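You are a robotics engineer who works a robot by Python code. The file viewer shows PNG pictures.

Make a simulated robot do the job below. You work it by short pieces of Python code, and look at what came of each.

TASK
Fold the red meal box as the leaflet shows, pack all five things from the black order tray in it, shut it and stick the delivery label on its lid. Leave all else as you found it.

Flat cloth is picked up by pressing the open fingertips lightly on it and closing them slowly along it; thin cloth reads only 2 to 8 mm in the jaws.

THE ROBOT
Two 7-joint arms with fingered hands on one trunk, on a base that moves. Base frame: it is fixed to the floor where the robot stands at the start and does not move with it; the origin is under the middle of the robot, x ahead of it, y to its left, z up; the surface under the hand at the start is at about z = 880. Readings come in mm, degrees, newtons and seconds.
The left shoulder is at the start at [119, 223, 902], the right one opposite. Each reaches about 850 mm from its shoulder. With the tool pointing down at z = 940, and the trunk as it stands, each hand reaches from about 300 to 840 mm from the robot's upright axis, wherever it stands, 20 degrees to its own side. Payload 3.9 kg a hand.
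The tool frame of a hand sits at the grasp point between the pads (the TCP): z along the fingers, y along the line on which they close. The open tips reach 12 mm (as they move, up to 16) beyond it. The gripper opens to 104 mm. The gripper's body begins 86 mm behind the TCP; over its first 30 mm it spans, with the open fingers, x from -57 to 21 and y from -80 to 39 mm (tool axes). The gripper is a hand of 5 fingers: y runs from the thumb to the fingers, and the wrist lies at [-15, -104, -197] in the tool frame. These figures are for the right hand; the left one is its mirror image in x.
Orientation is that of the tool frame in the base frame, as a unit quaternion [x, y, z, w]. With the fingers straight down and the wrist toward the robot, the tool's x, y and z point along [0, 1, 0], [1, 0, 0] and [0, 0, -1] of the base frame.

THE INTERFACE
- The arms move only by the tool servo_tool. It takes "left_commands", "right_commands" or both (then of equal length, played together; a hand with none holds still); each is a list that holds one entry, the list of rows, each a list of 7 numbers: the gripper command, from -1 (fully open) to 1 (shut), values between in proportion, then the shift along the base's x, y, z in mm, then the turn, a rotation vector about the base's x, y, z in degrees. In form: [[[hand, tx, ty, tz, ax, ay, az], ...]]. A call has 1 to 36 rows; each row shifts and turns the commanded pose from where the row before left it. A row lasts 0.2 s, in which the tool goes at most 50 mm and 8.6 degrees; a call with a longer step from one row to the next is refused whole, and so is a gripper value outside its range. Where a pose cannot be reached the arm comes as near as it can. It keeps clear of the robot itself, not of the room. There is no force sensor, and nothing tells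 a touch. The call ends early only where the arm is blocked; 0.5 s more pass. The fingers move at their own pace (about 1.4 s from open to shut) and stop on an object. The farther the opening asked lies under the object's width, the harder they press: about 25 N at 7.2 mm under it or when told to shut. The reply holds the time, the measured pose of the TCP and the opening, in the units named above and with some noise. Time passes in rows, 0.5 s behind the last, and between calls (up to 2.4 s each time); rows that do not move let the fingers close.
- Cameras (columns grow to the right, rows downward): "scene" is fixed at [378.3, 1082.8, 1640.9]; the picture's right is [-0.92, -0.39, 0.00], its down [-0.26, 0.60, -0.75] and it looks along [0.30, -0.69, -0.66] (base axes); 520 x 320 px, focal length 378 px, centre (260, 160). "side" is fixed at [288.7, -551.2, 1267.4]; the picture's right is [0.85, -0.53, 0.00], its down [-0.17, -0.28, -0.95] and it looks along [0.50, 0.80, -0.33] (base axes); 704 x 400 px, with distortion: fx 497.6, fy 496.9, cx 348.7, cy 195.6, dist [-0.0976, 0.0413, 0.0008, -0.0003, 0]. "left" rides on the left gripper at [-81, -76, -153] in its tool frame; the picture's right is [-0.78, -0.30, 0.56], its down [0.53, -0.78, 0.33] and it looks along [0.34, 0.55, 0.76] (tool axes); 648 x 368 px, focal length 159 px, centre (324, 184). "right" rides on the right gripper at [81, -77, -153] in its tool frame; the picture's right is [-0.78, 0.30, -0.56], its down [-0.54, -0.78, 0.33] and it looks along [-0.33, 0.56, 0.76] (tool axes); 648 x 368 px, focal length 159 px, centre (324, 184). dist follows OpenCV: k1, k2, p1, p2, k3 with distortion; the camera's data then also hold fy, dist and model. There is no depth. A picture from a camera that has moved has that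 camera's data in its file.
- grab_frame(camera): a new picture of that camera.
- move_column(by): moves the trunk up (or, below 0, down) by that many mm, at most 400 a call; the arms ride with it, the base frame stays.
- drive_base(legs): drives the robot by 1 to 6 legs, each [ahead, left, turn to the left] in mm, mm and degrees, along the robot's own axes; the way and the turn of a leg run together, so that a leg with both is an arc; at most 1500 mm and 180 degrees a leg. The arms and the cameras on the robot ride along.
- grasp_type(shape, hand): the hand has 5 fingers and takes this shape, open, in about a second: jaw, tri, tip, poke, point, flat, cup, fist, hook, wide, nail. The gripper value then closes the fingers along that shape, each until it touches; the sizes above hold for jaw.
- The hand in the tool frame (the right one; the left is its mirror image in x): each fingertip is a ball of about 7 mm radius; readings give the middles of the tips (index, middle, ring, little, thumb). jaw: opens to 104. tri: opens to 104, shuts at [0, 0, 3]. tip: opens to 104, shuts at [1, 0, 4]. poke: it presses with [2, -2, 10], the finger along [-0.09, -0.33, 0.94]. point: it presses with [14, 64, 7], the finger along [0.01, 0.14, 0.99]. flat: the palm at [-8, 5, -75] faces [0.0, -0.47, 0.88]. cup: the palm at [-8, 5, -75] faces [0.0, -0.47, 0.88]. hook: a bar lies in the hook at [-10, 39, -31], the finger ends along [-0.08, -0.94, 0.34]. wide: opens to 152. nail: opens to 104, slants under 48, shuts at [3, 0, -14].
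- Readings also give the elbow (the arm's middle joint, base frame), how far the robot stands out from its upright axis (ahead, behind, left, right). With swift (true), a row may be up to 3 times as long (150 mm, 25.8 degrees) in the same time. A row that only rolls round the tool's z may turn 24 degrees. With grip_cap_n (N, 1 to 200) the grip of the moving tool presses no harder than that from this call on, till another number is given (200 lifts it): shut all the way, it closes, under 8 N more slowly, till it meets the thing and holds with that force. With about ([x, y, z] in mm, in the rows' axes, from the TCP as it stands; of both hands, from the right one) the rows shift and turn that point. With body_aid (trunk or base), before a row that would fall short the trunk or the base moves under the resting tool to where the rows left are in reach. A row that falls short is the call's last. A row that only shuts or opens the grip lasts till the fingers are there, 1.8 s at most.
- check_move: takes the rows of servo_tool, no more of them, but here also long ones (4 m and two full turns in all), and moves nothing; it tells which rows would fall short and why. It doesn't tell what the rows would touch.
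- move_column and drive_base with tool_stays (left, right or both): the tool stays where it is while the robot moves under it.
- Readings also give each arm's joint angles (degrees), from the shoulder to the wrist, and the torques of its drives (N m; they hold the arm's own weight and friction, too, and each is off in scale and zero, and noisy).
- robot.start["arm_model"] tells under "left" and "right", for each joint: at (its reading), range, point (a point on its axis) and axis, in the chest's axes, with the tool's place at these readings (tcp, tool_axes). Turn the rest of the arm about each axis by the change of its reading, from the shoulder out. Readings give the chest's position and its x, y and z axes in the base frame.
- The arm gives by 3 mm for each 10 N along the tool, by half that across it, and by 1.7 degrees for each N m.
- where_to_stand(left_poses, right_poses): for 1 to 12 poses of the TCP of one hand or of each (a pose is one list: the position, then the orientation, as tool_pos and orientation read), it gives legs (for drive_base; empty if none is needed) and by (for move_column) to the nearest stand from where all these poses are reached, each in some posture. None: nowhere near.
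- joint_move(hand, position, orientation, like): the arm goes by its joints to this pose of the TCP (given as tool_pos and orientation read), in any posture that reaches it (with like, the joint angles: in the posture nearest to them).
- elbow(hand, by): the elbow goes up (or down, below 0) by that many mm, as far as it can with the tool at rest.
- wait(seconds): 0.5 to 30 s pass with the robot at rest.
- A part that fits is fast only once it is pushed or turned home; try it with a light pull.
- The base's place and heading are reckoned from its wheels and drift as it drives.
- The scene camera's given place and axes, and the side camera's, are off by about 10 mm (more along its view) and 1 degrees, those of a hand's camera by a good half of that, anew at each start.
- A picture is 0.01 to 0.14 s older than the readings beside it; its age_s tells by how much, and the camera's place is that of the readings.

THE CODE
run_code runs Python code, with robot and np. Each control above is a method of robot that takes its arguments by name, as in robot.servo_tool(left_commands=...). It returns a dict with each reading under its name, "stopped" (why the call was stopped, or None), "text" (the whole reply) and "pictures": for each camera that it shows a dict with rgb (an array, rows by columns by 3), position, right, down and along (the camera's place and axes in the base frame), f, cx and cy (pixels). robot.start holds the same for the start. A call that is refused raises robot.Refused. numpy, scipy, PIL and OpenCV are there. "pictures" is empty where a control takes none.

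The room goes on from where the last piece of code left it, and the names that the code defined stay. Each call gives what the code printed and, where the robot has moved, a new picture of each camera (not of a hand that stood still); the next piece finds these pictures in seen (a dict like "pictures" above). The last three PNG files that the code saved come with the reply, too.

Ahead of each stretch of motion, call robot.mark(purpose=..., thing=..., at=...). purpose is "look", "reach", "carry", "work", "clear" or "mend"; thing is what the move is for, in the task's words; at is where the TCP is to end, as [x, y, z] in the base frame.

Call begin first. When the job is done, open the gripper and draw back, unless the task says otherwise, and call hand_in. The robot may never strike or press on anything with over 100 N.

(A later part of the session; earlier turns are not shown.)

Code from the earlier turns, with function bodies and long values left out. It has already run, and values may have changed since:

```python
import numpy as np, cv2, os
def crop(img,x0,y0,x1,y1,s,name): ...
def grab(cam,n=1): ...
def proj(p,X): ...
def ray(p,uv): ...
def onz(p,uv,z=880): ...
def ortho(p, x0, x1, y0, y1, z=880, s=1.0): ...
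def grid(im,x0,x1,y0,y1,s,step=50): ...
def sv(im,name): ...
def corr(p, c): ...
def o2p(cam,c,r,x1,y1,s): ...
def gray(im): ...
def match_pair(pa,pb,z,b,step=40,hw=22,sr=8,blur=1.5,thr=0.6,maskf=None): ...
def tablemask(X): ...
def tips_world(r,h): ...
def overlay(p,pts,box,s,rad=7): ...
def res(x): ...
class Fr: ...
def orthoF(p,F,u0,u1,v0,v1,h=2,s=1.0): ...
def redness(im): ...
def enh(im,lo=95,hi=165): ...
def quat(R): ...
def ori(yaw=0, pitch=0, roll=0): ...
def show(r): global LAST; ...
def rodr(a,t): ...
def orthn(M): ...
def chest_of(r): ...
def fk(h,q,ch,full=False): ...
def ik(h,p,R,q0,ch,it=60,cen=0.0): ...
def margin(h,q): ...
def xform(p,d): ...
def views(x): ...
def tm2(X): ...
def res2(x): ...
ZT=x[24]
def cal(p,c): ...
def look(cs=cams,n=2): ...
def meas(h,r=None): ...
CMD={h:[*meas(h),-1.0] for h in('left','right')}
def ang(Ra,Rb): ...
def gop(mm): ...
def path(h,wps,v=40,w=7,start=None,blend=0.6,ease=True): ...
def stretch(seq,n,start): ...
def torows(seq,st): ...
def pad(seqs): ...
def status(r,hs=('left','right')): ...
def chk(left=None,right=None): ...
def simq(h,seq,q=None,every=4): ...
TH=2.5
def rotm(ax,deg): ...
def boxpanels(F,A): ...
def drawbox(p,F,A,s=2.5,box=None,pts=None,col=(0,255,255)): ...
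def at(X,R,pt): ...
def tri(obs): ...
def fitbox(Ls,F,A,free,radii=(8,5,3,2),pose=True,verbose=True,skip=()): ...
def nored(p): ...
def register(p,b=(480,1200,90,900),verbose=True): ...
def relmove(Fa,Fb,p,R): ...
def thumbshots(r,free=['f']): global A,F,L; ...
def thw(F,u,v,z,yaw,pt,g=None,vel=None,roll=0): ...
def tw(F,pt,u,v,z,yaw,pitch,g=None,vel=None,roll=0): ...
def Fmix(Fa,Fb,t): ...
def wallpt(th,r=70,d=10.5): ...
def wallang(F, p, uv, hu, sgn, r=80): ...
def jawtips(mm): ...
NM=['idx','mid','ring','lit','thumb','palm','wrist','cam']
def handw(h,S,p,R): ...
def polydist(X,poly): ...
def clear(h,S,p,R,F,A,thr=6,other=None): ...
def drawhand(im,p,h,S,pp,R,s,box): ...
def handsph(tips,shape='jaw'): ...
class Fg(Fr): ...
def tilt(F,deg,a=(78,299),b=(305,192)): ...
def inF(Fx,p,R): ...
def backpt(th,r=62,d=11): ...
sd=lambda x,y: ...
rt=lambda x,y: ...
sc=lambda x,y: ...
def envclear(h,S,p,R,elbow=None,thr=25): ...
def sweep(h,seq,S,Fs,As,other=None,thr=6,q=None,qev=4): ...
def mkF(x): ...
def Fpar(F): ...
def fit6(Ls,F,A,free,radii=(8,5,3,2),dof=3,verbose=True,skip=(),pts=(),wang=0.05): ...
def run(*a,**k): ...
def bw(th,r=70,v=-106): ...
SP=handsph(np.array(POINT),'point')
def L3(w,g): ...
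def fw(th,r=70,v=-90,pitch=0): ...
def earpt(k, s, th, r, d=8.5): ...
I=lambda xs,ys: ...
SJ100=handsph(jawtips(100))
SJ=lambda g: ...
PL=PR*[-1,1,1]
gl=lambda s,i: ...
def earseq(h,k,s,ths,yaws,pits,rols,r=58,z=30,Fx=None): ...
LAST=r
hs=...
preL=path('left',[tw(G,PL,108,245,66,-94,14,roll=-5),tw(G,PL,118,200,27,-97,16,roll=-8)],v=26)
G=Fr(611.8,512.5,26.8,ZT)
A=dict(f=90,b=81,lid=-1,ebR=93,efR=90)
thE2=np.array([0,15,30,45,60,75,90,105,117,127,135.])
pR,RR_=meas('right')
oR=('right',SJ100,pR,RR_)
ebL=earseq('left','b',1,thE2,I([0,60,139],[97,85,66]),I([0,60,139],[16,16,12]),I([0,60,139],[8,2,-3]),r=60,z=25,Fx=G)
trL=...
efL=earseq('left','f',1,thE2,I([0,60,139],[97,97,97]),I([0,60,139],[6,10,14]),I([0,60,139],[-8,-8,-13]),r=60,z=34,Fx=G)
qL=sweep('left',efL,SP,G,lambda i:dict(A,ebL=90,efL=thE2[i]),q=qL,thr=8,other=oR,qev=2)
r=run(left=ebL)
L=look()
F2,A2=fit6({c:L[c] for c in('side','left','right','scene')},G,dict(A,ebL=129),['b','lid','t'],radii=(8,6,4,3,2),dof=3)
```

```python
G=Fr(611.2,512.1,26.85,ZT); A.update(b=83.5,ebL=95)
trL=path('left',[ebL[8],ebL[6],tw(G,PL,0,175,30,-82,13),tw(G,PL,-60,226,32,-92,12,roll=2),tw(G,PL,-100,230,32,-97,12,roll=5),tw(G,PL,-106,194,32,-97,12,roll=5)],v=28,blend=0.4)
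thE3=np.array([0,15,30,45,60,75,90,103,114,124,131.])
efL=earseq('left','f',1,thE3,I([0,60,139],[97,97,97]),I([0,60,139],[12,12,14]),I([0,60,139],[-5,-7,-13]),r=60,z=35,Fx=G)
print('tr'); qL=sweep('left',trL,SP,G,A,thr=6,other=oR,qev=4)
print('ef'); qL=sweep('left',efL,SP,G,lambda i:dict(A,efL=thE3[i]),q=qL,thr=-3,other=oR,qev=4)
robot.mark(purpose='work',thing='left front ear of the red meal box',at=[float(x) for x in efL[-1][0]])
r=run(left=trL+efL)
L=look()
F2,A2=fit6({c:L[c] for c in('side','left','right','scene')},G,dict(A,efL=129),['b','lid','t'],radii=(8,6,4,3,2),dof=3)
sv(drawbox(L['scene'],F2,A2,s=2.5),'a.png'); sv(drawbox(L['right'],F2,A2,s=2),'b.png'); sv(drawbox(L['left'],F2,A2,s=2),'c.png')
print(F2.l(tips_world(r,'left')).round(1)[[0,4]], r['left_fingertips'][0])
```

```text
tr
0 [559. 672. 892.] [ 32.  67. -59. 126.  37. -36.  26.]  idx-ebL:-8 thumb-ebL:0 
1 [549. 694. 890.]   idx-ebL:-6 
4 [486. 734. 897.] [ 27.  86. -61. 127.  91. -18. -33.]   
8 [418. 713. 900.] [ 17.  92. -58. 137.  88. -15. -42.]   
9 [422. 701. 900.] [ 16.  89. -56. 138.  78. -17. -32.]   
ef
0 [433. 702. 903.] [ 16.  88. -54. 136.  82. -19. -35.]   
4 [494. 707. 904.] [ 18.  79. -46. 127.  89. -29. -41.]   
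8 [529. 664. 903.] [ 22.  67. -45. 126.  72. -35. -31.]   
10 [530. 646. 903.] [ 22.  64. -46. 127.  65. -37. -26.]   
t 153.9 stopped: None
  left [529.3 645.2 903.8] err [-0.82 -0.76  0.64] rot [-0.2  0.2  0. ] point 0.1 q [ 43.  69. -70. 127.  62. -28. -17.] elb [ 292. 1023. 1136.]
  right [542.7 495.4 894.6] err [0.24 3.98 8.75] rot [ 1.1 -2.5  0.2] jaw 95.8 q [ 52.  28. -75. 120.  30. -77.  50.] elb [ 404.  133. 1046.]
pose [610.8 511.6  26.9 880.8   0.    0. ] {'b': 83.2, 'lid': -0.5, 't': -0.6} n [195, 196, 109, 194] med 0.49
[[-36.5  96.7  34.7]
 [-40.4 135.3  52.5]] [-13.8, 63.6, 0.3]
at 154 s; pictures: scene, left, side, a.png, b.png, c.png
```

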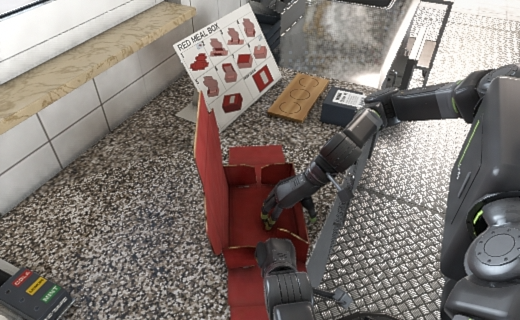

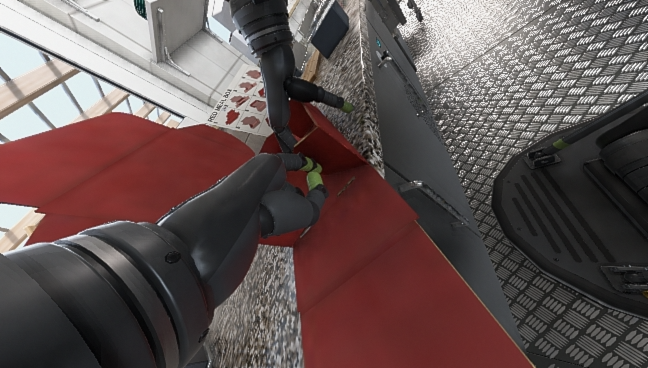

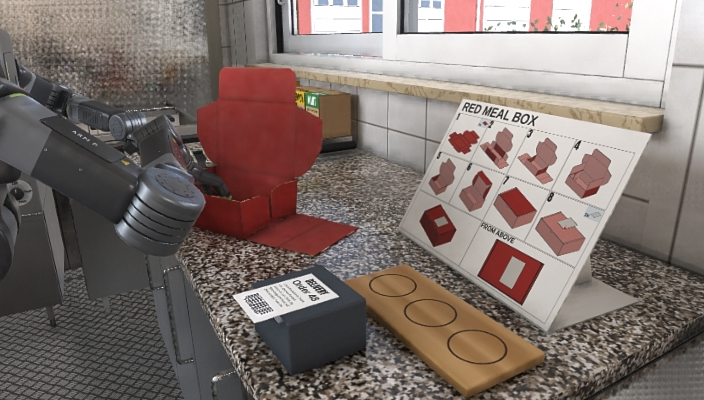

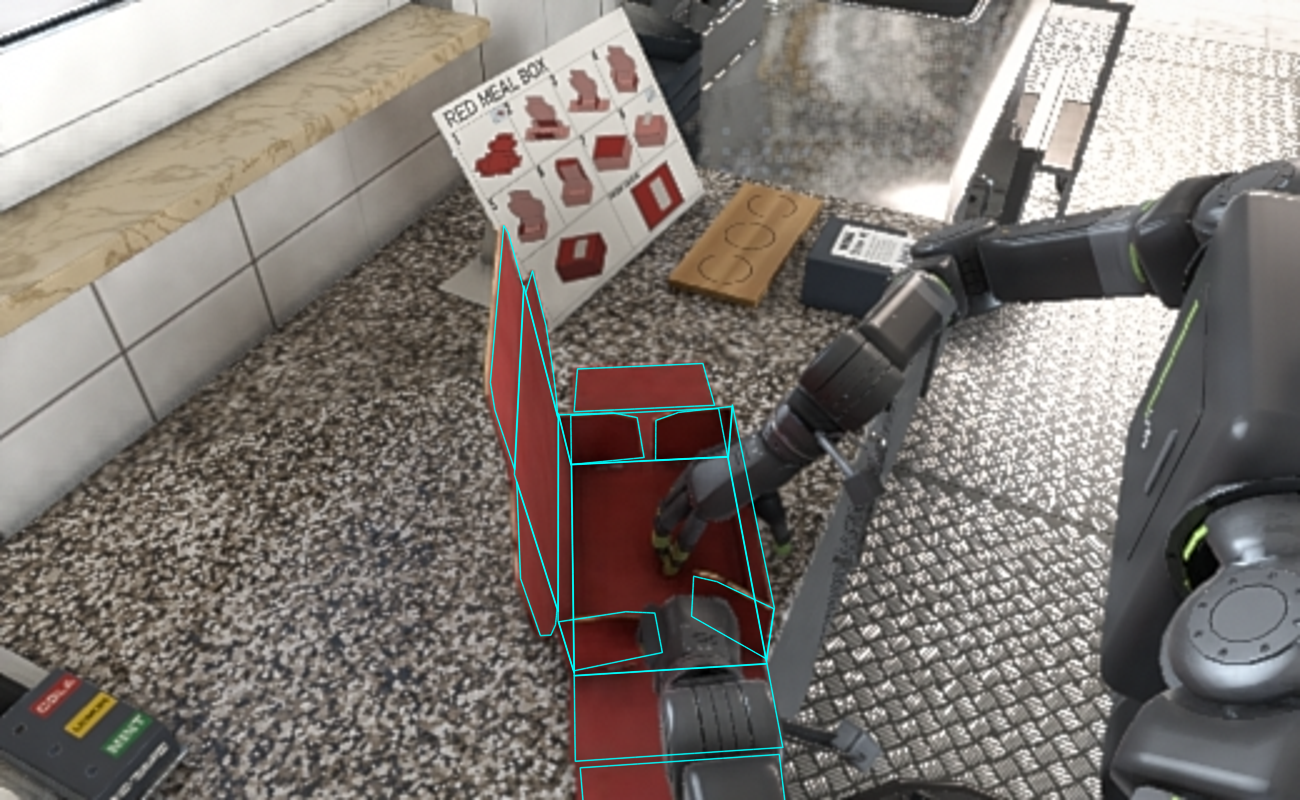

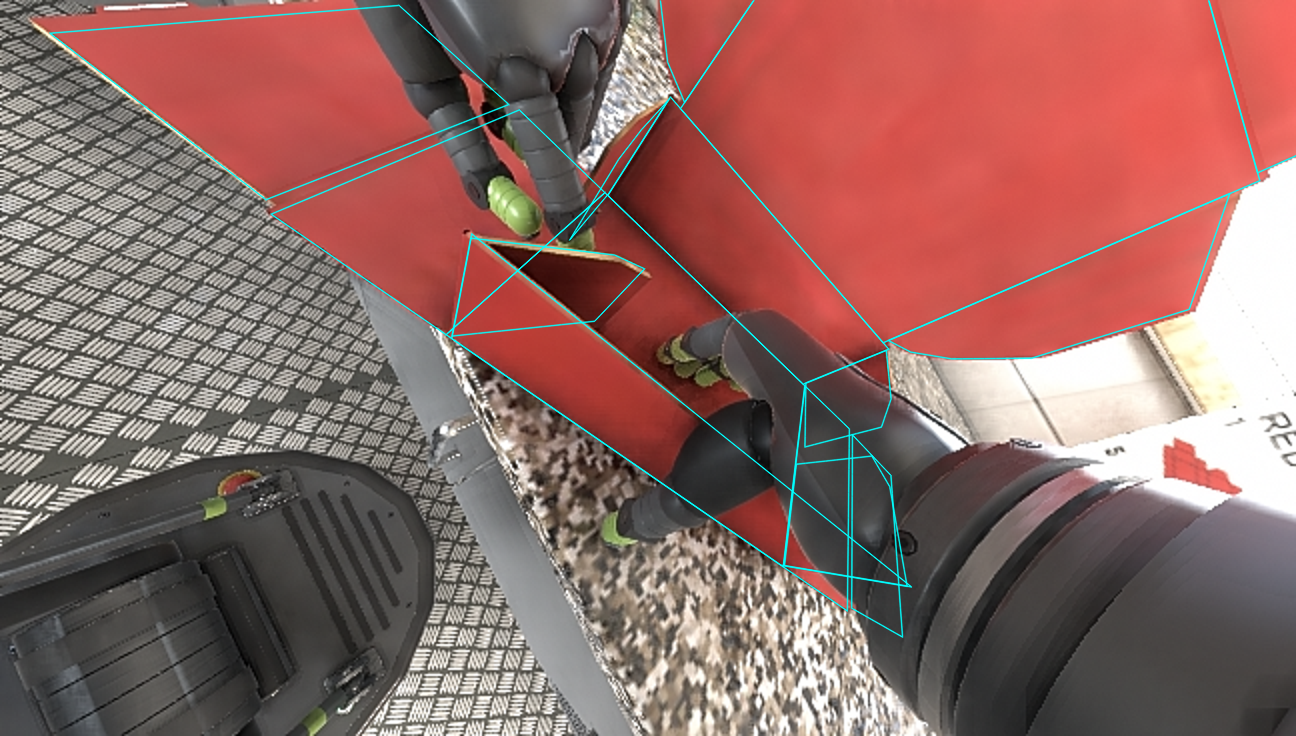

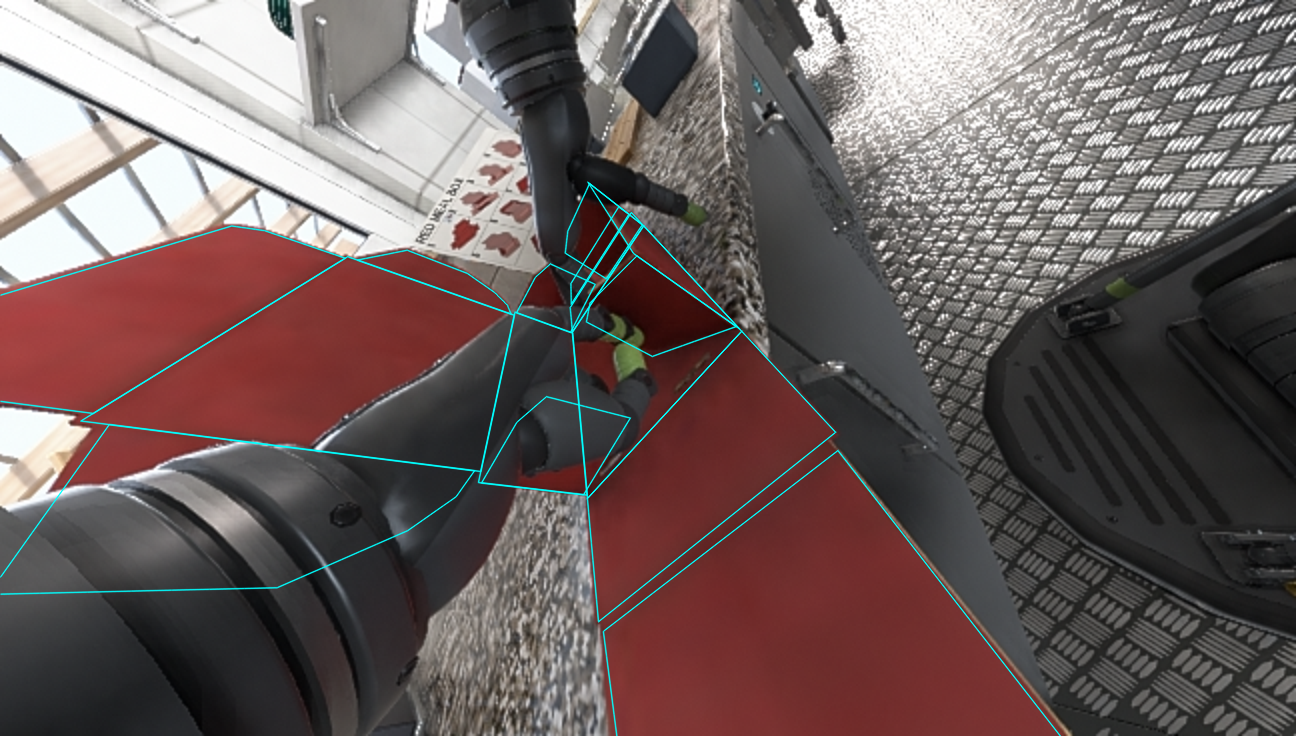

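```python
G=Fr(610.9,511.7,26.9,ZT); A=dict(f=90,b=83,lid=-0.5,ebR=93,efR=90,ebL=95,efL=92)
pR,RR_=meas('right'); SRh=handsph(np.array(LAST['right_fingertips'])); oR=('right',SRh,pR,RR_)
def wingpt(th,ph,r,d=8.7):
    # point d off the outer face of the inner panel, r from its crease: (s,z)
    t=np.radians(th); f=np.radians(ph)
    P=np.array([133,TH/2])+81*np.array([np.cos(t),np.sin(t)])+6*np.array([np.cos(t+f/2),np.sin(t+f/2)])
    e=np.array([np.cos(t+f),np.sin(t+f)]); return P+r*e+d*np.array([e[1],-e[0]])
def wpose(Fx,s,u,sz,pitch,op,yaw=90,roll=0):
    tip=jawtips(op)[:2].mean(0)*[-s,1,1]
    return L3(tw(Fx,tip,u,s*sz[0],sz[1],-s*yaw,pitch,roll=roll),gop(op))
def wing_raise(Fx,s,u0=-55,u1=-40):
    tab=[((283,-24),45),((283,0),45),((279,26),44),((268,51),42),((253,74),39),((234,93),36)]
    out=[wpose(Fx,s,u0,sz,p,104) for sz,p in tab]; cf=[(3,0),(12,0),(22,0),(31,2),(39,5),(47,9)]
    for th,ph,r,p in((56,13,53,32),(66,18,52,28),(76,23,52,25),(85,29,52,22),(90,42,53,20)):
        out.append(wpose(Fx,s,u0+(u1-u0)*(th-47)/43,wingpt(th,ph,r),p,104)); cf.append((th,ph))
    return out,cf
def wing_roll(Fx,s,u=-40,phs=(56,68,80,92,104,116,127,138,148,157,165,172),gap=3):
    out=[];cf=[]
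    for ph in phs:
        r=np.interp(ph,[42,90,180],[53,57,57]); sz=wingpt(90,ph,r); p=np.interp(ph,[60,95,150,180],[20,20,7,0])
        D=(133+TH/2+9+gap-sz[0])/np.cos(np.radians(p)); op=D-15
        op=max(op,np.interp(ph,[42,92],[104,0])*0+np.interp(ph,[42,80,92],[104,76,0])); op=min(op,104)
        out.append(wpose(Fx,s,u,sz,p,op)); cf.append((90,ph))
    return out,cf
out_=path('left',[efL[8],efL[6],tw(G,PL,-40,160,42,-95,16,roll=8),tw(G,PL,-52,270,42,-92,30),tw(G,PL,-58,332,22,-90,40)],v=32,blend=0.4)
print('out'); qL=sweep('left',out_,SP,G,A,thr=6,other=oR,qev=3)
print(clear('left',SJ100,*out_[-1][:2],G,A,15))
up,cf1=wing_raise(G,1); ro,cf2=wing_roll(G,1)
und=path('left',[wpose(G,1,-55,(320,-18),45,104),wpose(G,1,-55,(300,-28),45,104),wpose(G,1,-55,(283,-27),45,104)],start=out_[-1],v=20,blend=0.4)
print('under'); qL=sweep('left',und,SJ,G,A,thr=-50,q=qL,qev=2); print([clear('left',SJ100,*w[:2],G,A,6) for w in und])
cf=cf1+cf2
print('wing'); qL=sweep('left',up+ro,SJ,G,lambda i:dict(A,sL=cf[i][0],rL=cf[i][1]),q=qL,thr=5,other=oR,qev=3)
print([round((1-w[2])*52) for w in ro])
for c in cf2[:7]: print(c,clear('right',SRh,pR,RR_,G,dict(A,sL=c[0],rL=c[1]),14).replace('idx-base','').replace('mid-base',''))
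```

```text
out
0 [528. 661. 903.] [ 41.  71. -68. 126.  71. -27. -25.]  idx-efL:-8 
1 [515. 686. 904.]   idx-efL:3 
3 [474. 727. 901.] [ 17.  89. -55. 126. 140. -16. -92.]   
4 [456. 751. 897.] [  96.   94. -137.  122.  162.  -23. -115.]   
5 [439. 775. 892.] [ 103.  101. -145.  119.  162.  -33. -117.] SHORT 3  
6 [422. 798. 882.] [ 103.  107. -145.  115.  162.  -41. -120.] SHORT 12  
7 [407. 820. 868.] [ 104.  113. -145.  112.  162.  -49. -123.] SHORT 26 mid-table:5 
8 [399. 831. 861.] [ 104.  116. -145.  110.  162.  -53. -124.] SHORT 34 mid-table:-3 
thumb-table:-68
under
0 [398. 827. 854.] [ 104.  116. -145.  110.  162.  -53. -124.] SHORT 41 thumb-table:-77 
1 [397. 819. 840.] [ 103.  117. -145.  111.  162.  -52. -125.] SHORT 55 thumb-table:-93 
2 [396. 811. 826.] [ 102.  117. -145.  112.  162.  -52. -126.] SHORT 70 thumb-table:-108 
3 [401. 799. 817.] [ 101.  116. -145.  114.  162.  -49. -126.] SHORT 79 thumb-table:-117 
4 [408. 785. 814.] [ 101.  114. -145.  116.  162.  -45. -125.] SHORT 84 thumb-table:-120 
5 [412. 777. 815.] [ 101.  113. -145.  117.  162.  -44. -124.] SHORT 85 thumb-table:-120 
['thumb-table:-76', 'thumb-table:-92', 'thumb-table:-107', 'thumb-table:-116', 'mid-iL:1 thumb-table:-119', 'idx-iL:2 mid-iL:-4 ring-iL:1 thumb-table:-118']
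wing
0 [412. 777. 818.] [ 101.  113. -145.  117.  162.  -44. -124.] SHORT 83 mid-iL:-0 thumb-table:-117 
1 [412. 777. 842.] [ 103.  115. -145.  117.  162.  -45. -123.] SHORT 69 mid-iL:3 thumb-table:-93 
2 [413. 775. 868.] [ 104.  115. -145.  118.  162.  -45. -122.] SHORT 51 thumb-table:-65 
3 [417. 766. 895.] [ 105.  114. -145.  121.  162.  -42. -120.] SHORT 32 thumb-table:-37 
4 [423. 754. 920.] [ 106.  111. -145.  123.  162.  -38. -117.] SHORT 14 thumb-table:-9 
5 [431. 739. 942.] [ 107.  107. -145.  127.  162.  -32. -114.]  mid-iL:4 
6 [445. 719. 973.] [ 100.  104. -132.  133.  151.  -25.  -96.]  idx-iL:0 mid-iL:-3 ring-iL:-0 
7 [459. 699. 988.]   idx-iL:0 mid-iL:-0 ring-iL:0 
8 [474. 676. 998.]   idx-iL:0 mid-iL:-0 ring-iL:1 
9 [ 489.  654. 1001.] [ 62.  84. -81. 137.  91. -22. -19.]  idx-iL:0 mid-iL:-0 ring-iL:2 
10 [501. 634. 997.]   idx-iL:1 mid-iL:-0 ring-iL:3 
11 [509. 619. 991.]   idx-iL:1 mid-iL:-0 ring-iL:3 
12 [514. 608. 983.] [ 50.  70. -66. 134.  70. -31.   0.]  idx-iL:1 mid-iL:-0 ring-iL:4 
13 [519. 598. 974.]   idx-iL:0 mid-iL:-0 ring-iL:4 HANDS idx/palm:30 
14 [523. 590. 964.]   thumb-sL:3 idx-iL:0 mid-iL:-0 ring-iL:4 HANDS idx/palm:23 
15 [524. 590. 953.] [ 42.  62. -61. 130.  64. -37.   1.]  thumb-sL:3 idx-iL:0 mid-iL:-0 ring-iL:4 HANDS mid/palm:18 
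16 [523. 591. 943.]   thumb-sL:3 idx-iL:0 mid-iL:-0 ring-iL:4 HANDS mid/palm:17 
17 [522. 592. 935.]   thumb-sL:3 idx-iL:0 mid-iL:-0 ring-iL:3 HANDS mid/palm:19 
18 [521. 595. 927.] [ 41.  57. -59. 128.  61. -48.   2.]  thumb-sL:3 idx-iL:0 mid-iL:-0 ring-iL:3 HANDS mid/palm:21 
19 [520. 598. 921.]   thumb-sL:3 idx-iL:0 mid-iL:0 ring-iL:3 HANDS mid/idx:24 
20 [518. 601. 917.]   thumb-sL:3 idx-iL:0 mid-iL:0 ring-iL:2 HANDS mid/idx:28 
21 [517. 604. 914.] [ 41.  55. -59. 127.  61. -56.   2.]  thumb-sL:3 idx-iL:0 mid-iL:0 ring-iL:2 
22 [515. 607. 912.] [ 42.  55. -59. 127.  61. -58.   3.]  thumb-sL:3 idx-iL:0 mid-iL:0 ring-iL:2 lit-iL:4 
[94, 85, 76, 65, 64, 61, 56, 49, 42, 35, 27, 21]
(90, 56) :1 :-1 ring-base:3 thumb-f:3 palm-f:7 mid-table:2
(90, 68) :1 :-1 ring-base:3 thumb-f:3 palm-f:7 mid-table:2
(90, 80) :1 :-1 ring-base:3 thumb-f:3 palm-f:7 palm-iL:11 mid-table:2
(90, 92) :1 :-1 ring-base:3 thumb-f:3 palm-f:7 idx-iL:9 palm-iL:7 mid-table:2
(90, 104) :1 :-1 ring-base:3 thumb-f:3 palm-f:7 idx-iL:12 mid-table:2
(90, 116) :1 :-1 ring-base:3 thumb-f:3 palm-f:7 mid-table:2
(90, 127) :1 :-1 ring-base:3 thumb-f:3 palm-f:7 mid-table:2
at 154 s; pictures: none, as the robot has not moved
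```

```python
q0=np.array(LAST['left_joint angles']); ch=chest_of(LAST)
def ikpath(h,w,q0,n=10):
    q=q0.copy()
    for p,R,g in stretch([L3(w,0)],n,[*meas(h),0]): q,e,a=ik(h,p,R,q,ch,it=15,cen=0.15)
    return q,e
for yaw in (70,90,105,120):
  for p in (15,25,35):
    s=''
    for ro_ in (-15,0,15):
        w=wpose(G,1,-55,(310,-30),p,104,yaw=yaw,roll=ro_); q,e=ikpath('left',w,q0); s+=f' | {ro_}: {q.round(0)[2:]} {e:.0f}'
    print(yaw,p,s)
```

```text
70 15  | -15: [-145.  122.  157.  -18.  -99.] 0 | 0: [-71. 129. -97. -24. 148.] 0 | 15: [-74. 134. -76. -35. 112.] 0
70 25  | -15: [ 35. 117.  98. -70. -66.] 0 | 0: [ 24. 122. -64.  33.  91.] 0 | 15: [ 24. 125. -72.  31.  81.] 0
70 35  | -15: [-73. 110.  50.  48.   7.] 0 | 0: [-69. 114.  59.  49. -16.] 0 | 15: [ 14. 116. -18.  29.  31.] 0
90 15  | -15: [ -92.  112.  162.  -34. -106.] 0 | 0: [-127.  119.  159.  -24. -118.] 0 | 15: [-73. 124.  50.  21. -21.] 0
90 25  | -15: [ 27. 106. 107. -79. -74.] 0 | 0: [ 31. 111. 102. -76. -85.] 0 | 15: [ 35. 115.  99. -74. -99.] 0
90 35  | -15: [ 29.  99. 111. -84. -81.] 0 | 0: [ 32. 103. 108. -82. -94.] 0 | 15: [  35.  105.  106.  -81. -108.] 0
105 15  | -15: [-27. 104. 142. -52. -94.] 0 | 0: [ -63.  111.  157.  -36. -120.] 0 | 15: [-120.  116.  162.  -28. -141.] 0
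105 25  | -15: [ 13.  97. 115. -83. -82.] 0 | 0: [ 22. 103. 109. -81. -92.] 0 | 15: [  28.  107.  105.  -81. -105.] 0
105 35  | -15: [ 16.  90. 117. -90. -87.] 0 | 0: [ 22.  94. 113. -89. -99.] 0 | 15: [  27.   96.  111.  -88. -112.] 0
120 15  | -15: [-20.  96. 121. -78. -86.] 0 | 0: [  -8.  103.  125.  -64. -101.] 0 | 15: [ -47.  108.  154.  -41. -138.] 0
120 25  | -15: [ -8.  89. 120. -87. -90.] 0 | 0: [   5.   94.  115.  -86. -100.] 0 | 15: [  16.   98.  111.  -86. -112.] 0
120 35  | -15: [ -3.  81. 122. -95. -94.] 0 | 0: [   6.   85.  119.  -94. -106.] 0 | 15: [  13.   87.  116.  -94. -118.] 0
at 154 s; pictures: none, as the robot has not moved
```

```python
def family(h,w,q,ch,steps=60):
    q,e,a=ik(h,w[0],w[1],q,ch,cen=0.15); out=[]
    for sg in (1,-1):
        qq=q.copy(); prev=None
        for k in range(steps):
            pp,RR,Ps,As=fk(h,qq,ch,True); J=np.r_[np.cross(As,pp-Ps).T/300,As.T]; nv=np.linalg.svd(J)[2][-1]
            if prev is None: nv*=sg*np.sign(nv[2])
            elif nv@prev<0: nv=-nv
            prev=nv; qn=qq+nv*6
            if margin(h,qn)<2: break
            qq,e,a=ik(h,w[0],w[1],qn,ch,it=8); out.append((sg*(k+1),qq.copy(),fk(h,qq,ch,True)[2][3]))
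    out.append((0,q,fk(h,q,ch,True)[2][3])); out.sort(key=lambda t:t[0]); return out
for yaw,p,ro_ in((90,40,0),(90,25,0),(100,20,-10),(90,12,-10)):
    w=wpose(G,1,-55,(300,-30),p,104,yaw=yaw,roll=ro_); fam=family('left',w,np.array([0,60,20,105,108,-80,-90.]),ch)
    print(yaw,p,ro_)
    for k,q,el in fam[::max(1,len(fam)//7)]: print('   ',q.round(0),el.round(0))
```

```text
90 40 0
    [ -45.   62.    0.   99.  162.  -52. -131.] [ 101. 1018. 1104.]
    [ -44.   55.    6.   99.  150.  -55. -122.] [  78.  998. 1078.]
    [ -42.   47.   12.   99.  139.  -60. -114.] [  59.  972. 1049.]
    [ -39.   38.   18.   99.  128.  -67. -107.] [  48.  939. 1018.]
    [ -35.   30.   25.   99.  119.  -75. -101.] [ 45. 901. 987.]
    [-30.  21.  31.  99. 110. -85. -97.] [ 53. 859. 957.]
    [-24.  13.  39.  99. 102. -95. -94.] [ 73. 818. 932.]
    [ -17.    6.   46.   99.   94. -105.  -93.] [102. 780. 914.]
90 25 0
    [ -63.   72.   15.  112.  156.  -35. -121.] [ 120. 1042. 1168.]
    [ -58.   66.   16.  112.  144.  -38. -111.] [  97. 1031. 1144.]
    [ -54.   59.   17.  112.  132.  -43. -102.] [  74. 1014. 1116.]
    [-49.  51.  20. 112. 122. -51. -95.] [  54.  989. 1082.]
    [-44.  42.  23. 112. 112. -60. -89.] [  40.  956. 1044.]
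    [-39.  33.  28. 112. 104. -70. -85.] [  36.  917. 1005.]
    [-33.  24.  33. 112.  97. -81. -83.] [ 44. 873. 970.]
    [-26.  15.  39. 112.  90. -93. -82.] [ 64. 829. 940.]
    [ -19.    8.   45.  112.   83. -104.  -83.] [ 94. 786. 917.]
100 20 -10
    [  11.   89.  -61.  106.  162.  -42. -115.] [ 210. 1053. 1207.]
    [ -10.   89.  -39.  106.  161.  -42. -114.] [ 208. 1053. 1206.]
    [ -31.   88.  -18.  106.  159.  -42. -113.] [ 204. 1053. 1202.]
    [ -43.   81.   -0.  106.  147.  -46. -103.] [ 176. 1050. 1176.]
    [-40.  68.   8. 106. 128. -55. -89.] [ 133. 1032. 1120.]
    [-33.  52.  15. 106. 112. -70. -80.] [ 102.  991. 1053.]
    [-25.  36.  24. 106.  99. -88. -75.] [ 96. 930. 985.]
    [ -16.   21.   34.  106.   87. -106.  -74.] [121. 858. 933.]
90 12 -10
    [-63.  75.  23. 117. 126. -38. -79.] [ 137. 1047. 1176.]
    [-54.  68.  20. 117. 117. -45. -72.] [ 113. 1035. 1144.]
    [-47.  59.  20. 117. 108. -54. -67.] [  90. 1015. 1103.]
    [-40.  50.  22. 117. 101. -65. -64.] [  74.  984. 1058.]
    [-34.  40.  25. 117.  94. -76. -62.] [  68.  946. 1014.]
    [-28.  30.  30. 117.  87. -88. -62.] [ 74. 903. 974.]
    [-22.  21.  34. 117.  81. -99. -63.] [ 92. 857. 941.]
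    [ -15.   13.   40.  117.   74. -110.  -66.] [119. 812. 917.]
at 154 s; pictures: none, as the robot has not moved
```

```python
def near_elbow(h,w,el0,ch,seeds=None):
    best=None
    for sd in seeds or ([20,80,-50,120,110,-40,-60.],[0,60,0,110,100,-60,-60.]):
        q,e,a=ik(h,w[0],w[1],np.array(sd),ch,cen=0.15)
        if e>1 or q[5]>0: continue
        for k,qq,el in family(h,w,q,ch):
            d=np.linalg.norm(el-el0)
            if best is None or d<best[0]: best=(d,qq,el)
        break
    return best
for yaw in (40,55,70,90,110):
  for p in (15,28,40):
    s=''
    for ro_ in (-15,0):
        w=wpose(G,1,-55,(295,-30),p,104,yaw=yaw,roll=ro_); b=near_elbow('left',w,np.array([240,1040,1120]),ch)
        s+=f' | {ro_}: {b[1].round(0)} el{b[2].round(0)}' if b else ' | none'
    print(yaw,p,(w[0]+w[1]@[15,-104,-197]).round(0),s)
```

```text
40 15 [ 227.  810. 1002.]  | -15: [-64.  34.  17. 137.  47. -22.  -1.] el[ -41.  923. 1093.] | none
40 28 [199. 816. 951.]  | -15: [-64.  28.  11. 130. 112.  -7. -74.] el[ -60.  891. 1084.] | 0: [-64.  23.   9. 133.  33.  -4. -14.] el[ -71.  868. 1079.]
40 40 [184. 820. 900.]  | -15: [ -60.   19.    9.  120.  161.  -20. -130.] el[ -70.  842. 1056.] | 0: [ -60.   15.    9.  122.  161.  -18. -147.] el[ -76.  824. 1055.]
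55 15 [ 250.  860. 1002.]  | -15: [-63.  44.  22. 131.  85. -26. -35.] el[  -3.  967. 1109.] | 0: [-64.  38.  19. 137.  53. -24. -23.] el[ -26.  942. 1099.]
55 28 [224. 873. 951.]  | -15: [-64.  41.  15. 124. 135. -18. -92.] el[ -16.  954. 1103.] | 0: [-64.  35.  15. 128. 117. -13. -92.] el[ -39.  925. 1093.]
55 40 [210. 880. 900.]  | -15: [ -59.   34.   11.  115.  159.  -29. -121.] el[ -30.  917. 1070.] | 0: [ -60.   32.   10.  117.  162.  -25. -140.] el[ -37.  911. 1072.]
70 15 [ 284.  902. 1002.]  | -15: [  91.  103. -145.  124.  162.  -14. -102.] el[ 133. 1049. 1210.] | 0: [-63.  48.  24. 130.  87. -28. -54.] el[  13.  982. 1114.]
70 28 [263. 922. 951.]  | -15: [ -64.   60.   13.  116.  158.  -27. -110.] el[  60. 1016. 1139.] | 0: [ -63.   50.   17.  121.  141.  -23. -110.] el[  18.  987. 1118.]
70 40 [252. 932. 900.]  | -15: [ -54.   47.    9.  108.  159.  -40. -116.] el[  24.  973. 1083.] | 0: [ -56.   46.   10.  111.  161.  -36. -134.] el[  16.  969. 1086.]
90 15 [ 345.  942. 1002.]  | -15: [  94.   94. -142.  113.  153.  -34.  -98.] el[ 189. 1054. 1210.] | 0: [  83.   98. -134.  120.  154.  -21. -113.] el[ 161. 1053. 1217.]
90 28 [332. 968. 951.]  | -15: [ -48.   75.    0.  105.  161.  -43. -111.] el[ 148. 1044. 1157.] | 0: [ -58.   71.   10.  110.  159.  -37. -125.] el[ 120. 1040. 1156.]
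90 40 [325. 982. 900.]  | -15: [ -40.   62.   -4.   97.  160.  -55. -115.] el[ 112. 1019. 1097.] | 0: [ -44.   62.   -1.  100.  161.  -51. -131.] el[ 102. 1018. 1102.]
110 15 [ 416.  959. 1002.]  | -15: [ -8.  77. -24. 102. 130. -61. -86.] el[ 202. 1043. 1143.] | 0: [ -36.   79.    0.  109.  131.  -49. -100.] el[ 174. 1048. 1163.]
110 28 [412. 988. 951.]  | -15: [   3.   78.  -44.   93.  152.  -62. -107.] el[ 214. 1042. 1143.] | 0: [ -11.   80.  -34.   98.  157.  -54. -125.] el[ 200. 1047. 1159.]
110 40 [ 410. 1003.  900.]  | -15: [   1.   72.  -45.   84.  162.  -70. -117.] el[ 211. 1032. 1110.] | 0: [  -8.   72.  -36.   87.  161.  -67. -132.] el[ 196. 1033. 1112.]
at 154 s; pictures: none, as the robot has not moved
```

```python
def edge_x(y): return np.interp(y,[100,560,830,1100],[460,477,487,497])
def counter_clear(h,S,p,R):
    X=handw(h,S,p,R); dx=np.maximum(edge_x(X[:,1])-X[:,0],0); dz=np.maximum(X[:,2]-ZT,0); d=np.hypot(dx,dz)-S[:,3]
    i=d.argmin(); return f'{NM[int(S[i,4])]}-counter:{d[i]:.0f}'
def wing_raise(Fx,s,u0=-55,u1=-40,y0=113,r0=-12,p0=18):
    out=[];cf=[]
    for th,ph in((6,0),(14,1),(23,3),(32,6),(41,9),(50,13)):
        e=wingpt(th,ph,79,0); t=th/90
        off=np.interp(th,[0,25,50],[[-11,-10,-7][0],-10,-6]),-33
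        out.append(wpose(Fx,s,u0+(u1-u0)*t,e+off,p0+2*t,104,yaw=y0+(90-y0)*t,roll=s*r0*(1-t))); cf.append((th,ph))
    for th,ph,r in((59,17,48),(68,21,50),(77,25,51),(85,31,52),(90,43,53)):
        t=th/90; out.append(wpose(Fx,s,u0+(u1-u0)*t,wingpt(th,ph,r),p0+2*t,104,yaw=y0+(90-y0)*t,roll=s*r0*(1-t))); cf.append((th,ph))
    return out,cf
W0=lambda sz,op=104:wpose(G,1,-55,sz,18,op,yaw=113,roll=-12)
out_=path('left',[efL[8],efL[6],tw(G,PL,-40,160,42,-98,14,roll=6),tw(G,PL,-50,270,44,-108,16,roll=-6),tw(G,PL,-57,335,22,-113,18,roll=-12)],v=32,blend=0.4)
print('out'); qL=sweep('left',out_,SP,G,A,thr=6,other=oR,qev=2)
print(clear('left',SJ100,*out_[-1][:2],G,A,15),counter_clear('left',SJ100,*out_[-1][:2]))
und=path('left',[W0((322,-15)),W0((306,-32)),W0((291,-32))],start=out_[-1],v=18,blend=0.4)
print('under'); qL=sweep('left',und,SJ,G,A,thr=-500,q=qL,qev=2); print([(clear('left',SJ100,*w[:2],G,A,6).split('thumb-table')[0],counter_clear('left',SJ100,*w[:2])) for w in und])
up,cf1=wing_raise(G,1); ro,cf2=wing_roll(G,1); cf=cf1+cf2
print('wing'); qL=sweep('left',up+ro[:2],SJ,G,lambda i:dict(A,sL=cf[i][0],rL=cf[i][1]),q=qL,thr=5,other=oR,qev=2)
print([counter_clear('left',SJ100,*w[:2]) for w in up])
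print([G.l(w[0]+w[1]@[2.5,59,3.5]).round(0)[1:].tolist() for w in up])
chk(left=out_+und+up+ro[:4])
```

```text
out
0 [528. 661. 903.] [ 41.  71. -68. 126.  71. -27. -25.]  idx-efL:-8 
1 [515. 687. 904.]   idx-efL:3 
2 [494. 706. 908.] [ 32.  81. -60. 125. 103. -27. -52.]   
4 [465. 759. 906.] [ 20.  88. -50. 118. 133. -39. -82.]   
6 [435. 810. 897.] [ 16.  90. -50. 109. 145. -53. -96.]   
8 [413. 845. 880.] [  14.   90.  -51.  101.  148.  -62. -103.]   
thumb-table:-30 lit-counter:24
under
0 [412. 841. 872.] [  12.   89.  -50.  101.  147.  -62. -103.]   
2 [410. 823. 843.] [   5.   84.  -44.  100.  143.  -59. -101.]   
4 [421. 803. 835.] [ -3.  77. -31. 100. 133. -61. -93.]   
[('', 'lit-counter:20'), ('', 'lit-counter:17'), ('mid-iL:4 ring-iL:4 ', 'lit-counter:13'), ('idx-iL:5 mid-iL:-7 ring-iL:-5 lit-iL:2 ', 'lit-counter:4'), ('idx-iL:-3 mid-iL:-8 ring-iL:-7 lit-iL:-5 ', 'lit-counter:-0')]
wing
0 [422. 800. 852.] [-10.  79. -23. 104. 134. -59. -92.]  idx-iL:-5 mid-iL:-6 ring-iL:-7 lit-iL:-7 thumb-table:-58 
1 [423. 796. 876.]   idx-iL:-5 mid-iL:-8 ring-iL:-9 lit-iL:-6 thumb-table:-35 
2 [427. 788. 903.] [ -6.  93. -31. 113. 151. -47. -98.]  idx-iL:-4 mid-iL:-8 ring-iL:-8 lit-iL:-4 thumb-table:-8 
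3 [433. 776. 929.]   idx-iL:-3 mid-iL:-7 ring-iL:-9 lit-iL:-3 
4 [440. 760. 952.] [ 21.  97. -51. 122. 149. -40. -88.]  idx-iL:-2 mid-iL:-9 ring-iL:-7 lit-iL:-4 
5 [450. 739. 971.]   idx-iL:-2 mid-iL:-8 ring-iL:-7 lit-iL:-5 
6 [460. 720. 986.] [ 31.  94. -53. 130. 136. -33. -68.]  idx-iL:1 mid-iL:-6 ring-iL:-4 lit-iL:-1 
7 [469. 699. 997.]   idx-iL:1 mid-iL:-2 ring-iL:-2 
8 [ 480.  676. 1002.] [ 30.  86. -46. 135. 108. -29. -36.]  idx-iL:1 mid-iL:-1 ring-iL:-1 
9 [ 491.  654. 1002.]   idx-iL:1 mid-iL:-0 ring-iL:1 
10 [502. 633. 996.] [ 32.  74. -45. 136.  79. -35.  -9.]  idx-iL:1 mid-iL:-0 ring-iL:3 
11 [509. 619. 991.]   idx-iL:1 mid-iL:-0 ring-iL:3 
12 [514. 608. 983.] [ 33.  65. -46. 134.  71. -39.  -5.]  idx-iL:1 mid-iL:-0 ring-iL:4 
['lit-counter:1', 'lit-counter:16', 'ring-counter:33', 'ring-counter:56', 'thumb-counter:70', 'thumb-counter:77', 'thumb-counter:85', 'thumb-counter:91', 'thumb-counter:93', 'thumb-counter:92', 'thumb-counter:84']
[[287.0, -14.0], [283.0, 10.0], [274.0, 37.0], [260.0, 63.0], [242.0, 86.0], [218.0, 106.0], [197.0, 121.0], [174.0, 132.0], [149.0, 138.0], [124.0, 138.0], [101.0, 133.0]]
29 rows: every row is in reach
left fingertips at the last pose, as now bent (base frame): [[538.0, 530.0, 986.0], [521.0, 618.0, 1016.0], [532.0, 628.0, 1019.0], [542.0, 635.0, 1024.0], [517.0, 564.0, 1000.0]]
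at 154 s; pictures: scene, side
```

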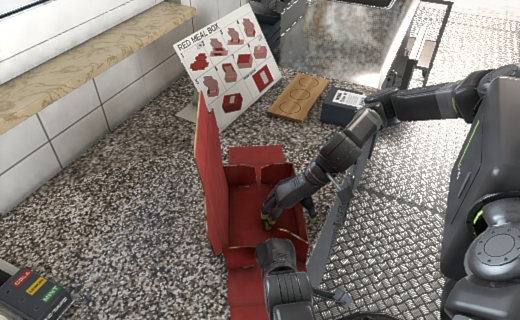

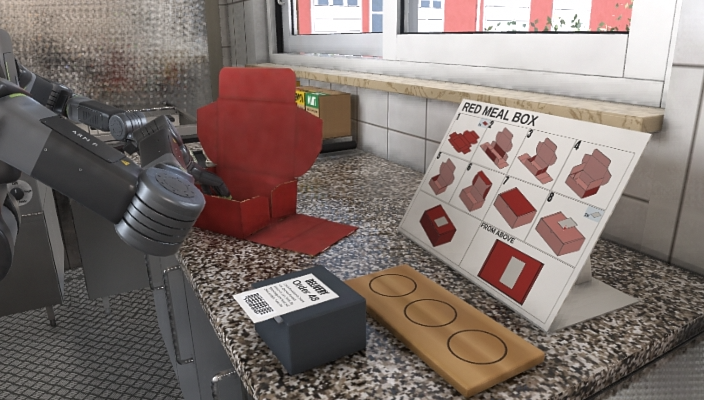

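```python
out_=path('left',[efL[8],efL[6],tw(G,PL,-40,160,42,-98,13,roll=6),tw(G,PL,-52,270,42,-106,12,roll=-3),tw(G,PL,-62,342,16,-110,11,roll=-8)],v=32,blend=0.4)
qL=sweep('left',out_,SP,G,A,thr=6,other=oR,qev=4)
robot.mark(purpose='reach',thing='left side wall of the red meal box',at=[float(x) for x in out_[-1][0]])
r=run(left=out_)
r=robot.grasp_type(shape='wide',hand='left'); LAST=r; CMD['left'][2]=-1.0
print(r['left_fingertips'],r['left_opening'])
L=look()
F2,A2=fit6({c:L[c] for c in('side','left','right','scene')},G,A,['b','lid','t','sL','rL'],radii=(8,6,4,3,2),dof=3)
sv(drawbox(L['scene'],F2,A2,s=2.5),'a.png'); sv(drawbox(L['right'],F2,A2,s=2),'b.png'); sv(drawbox(L['left'],F2,A2,s=2),'c.png')
print(F2.l(tips_world(r,'left')).round(1))
```

```text
0 [528. 661. 903.] [ 41.  72. -68. 126.  71. -27. -25.]  idx-efL:-8 
1 [514. 688. 905.]   idx-efL:5 
4 [461. 762. 909.] [ 23.  90. -53. 121. 128. -36. -77.]   
8 [405. 852. 882.] [  27.   95.  -66.  108.  144.  -53. -101.]   
t 156.4 stopped: None
  left [404.  850.5 881.2] err [-0.98 -1.37 -0.96] rot [-0.  -0.1 -0. ] point 0.1 q [  36.   96.  -74.  109.  143.  -53. -100.] elb [ 199. 1056. 1239.]
  right [544.3 493.7 894. ] err [1.84 2.28 8.15] rot [ 1.1 -2.5 -0. ] jaw 96.3 q [ 52.  29. -75. 120.  30. -77.  50.] elb [ 404.  133. 1046.]
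[[-6.2, 81.8, -14.2], [10.7, 79.5, -10.9], [28.0, 76.5, -12.7], [47.2, 68.5, -27.2], [-3.7, -79.3, -11.4]] 127.2
pose [611.  512.2  27.  880.8   0.    0. ] {'b': 83.8, 'lid': -1.1, 't': -0.7, 'sL': 2.8, 'rL': -1.0} n [195, 185, 120, 201] med 0.52
[[-59.6 323.2  30.2]
 [-43.9 319.2  24.2]
 [-26.5 316.3  23. ]
 [ -3.3 319.1  32.9]
 [ -7.6 472.   -3.4]]
at 157 s; pictures: scene, left, side, a.png, b.png, c.png
```

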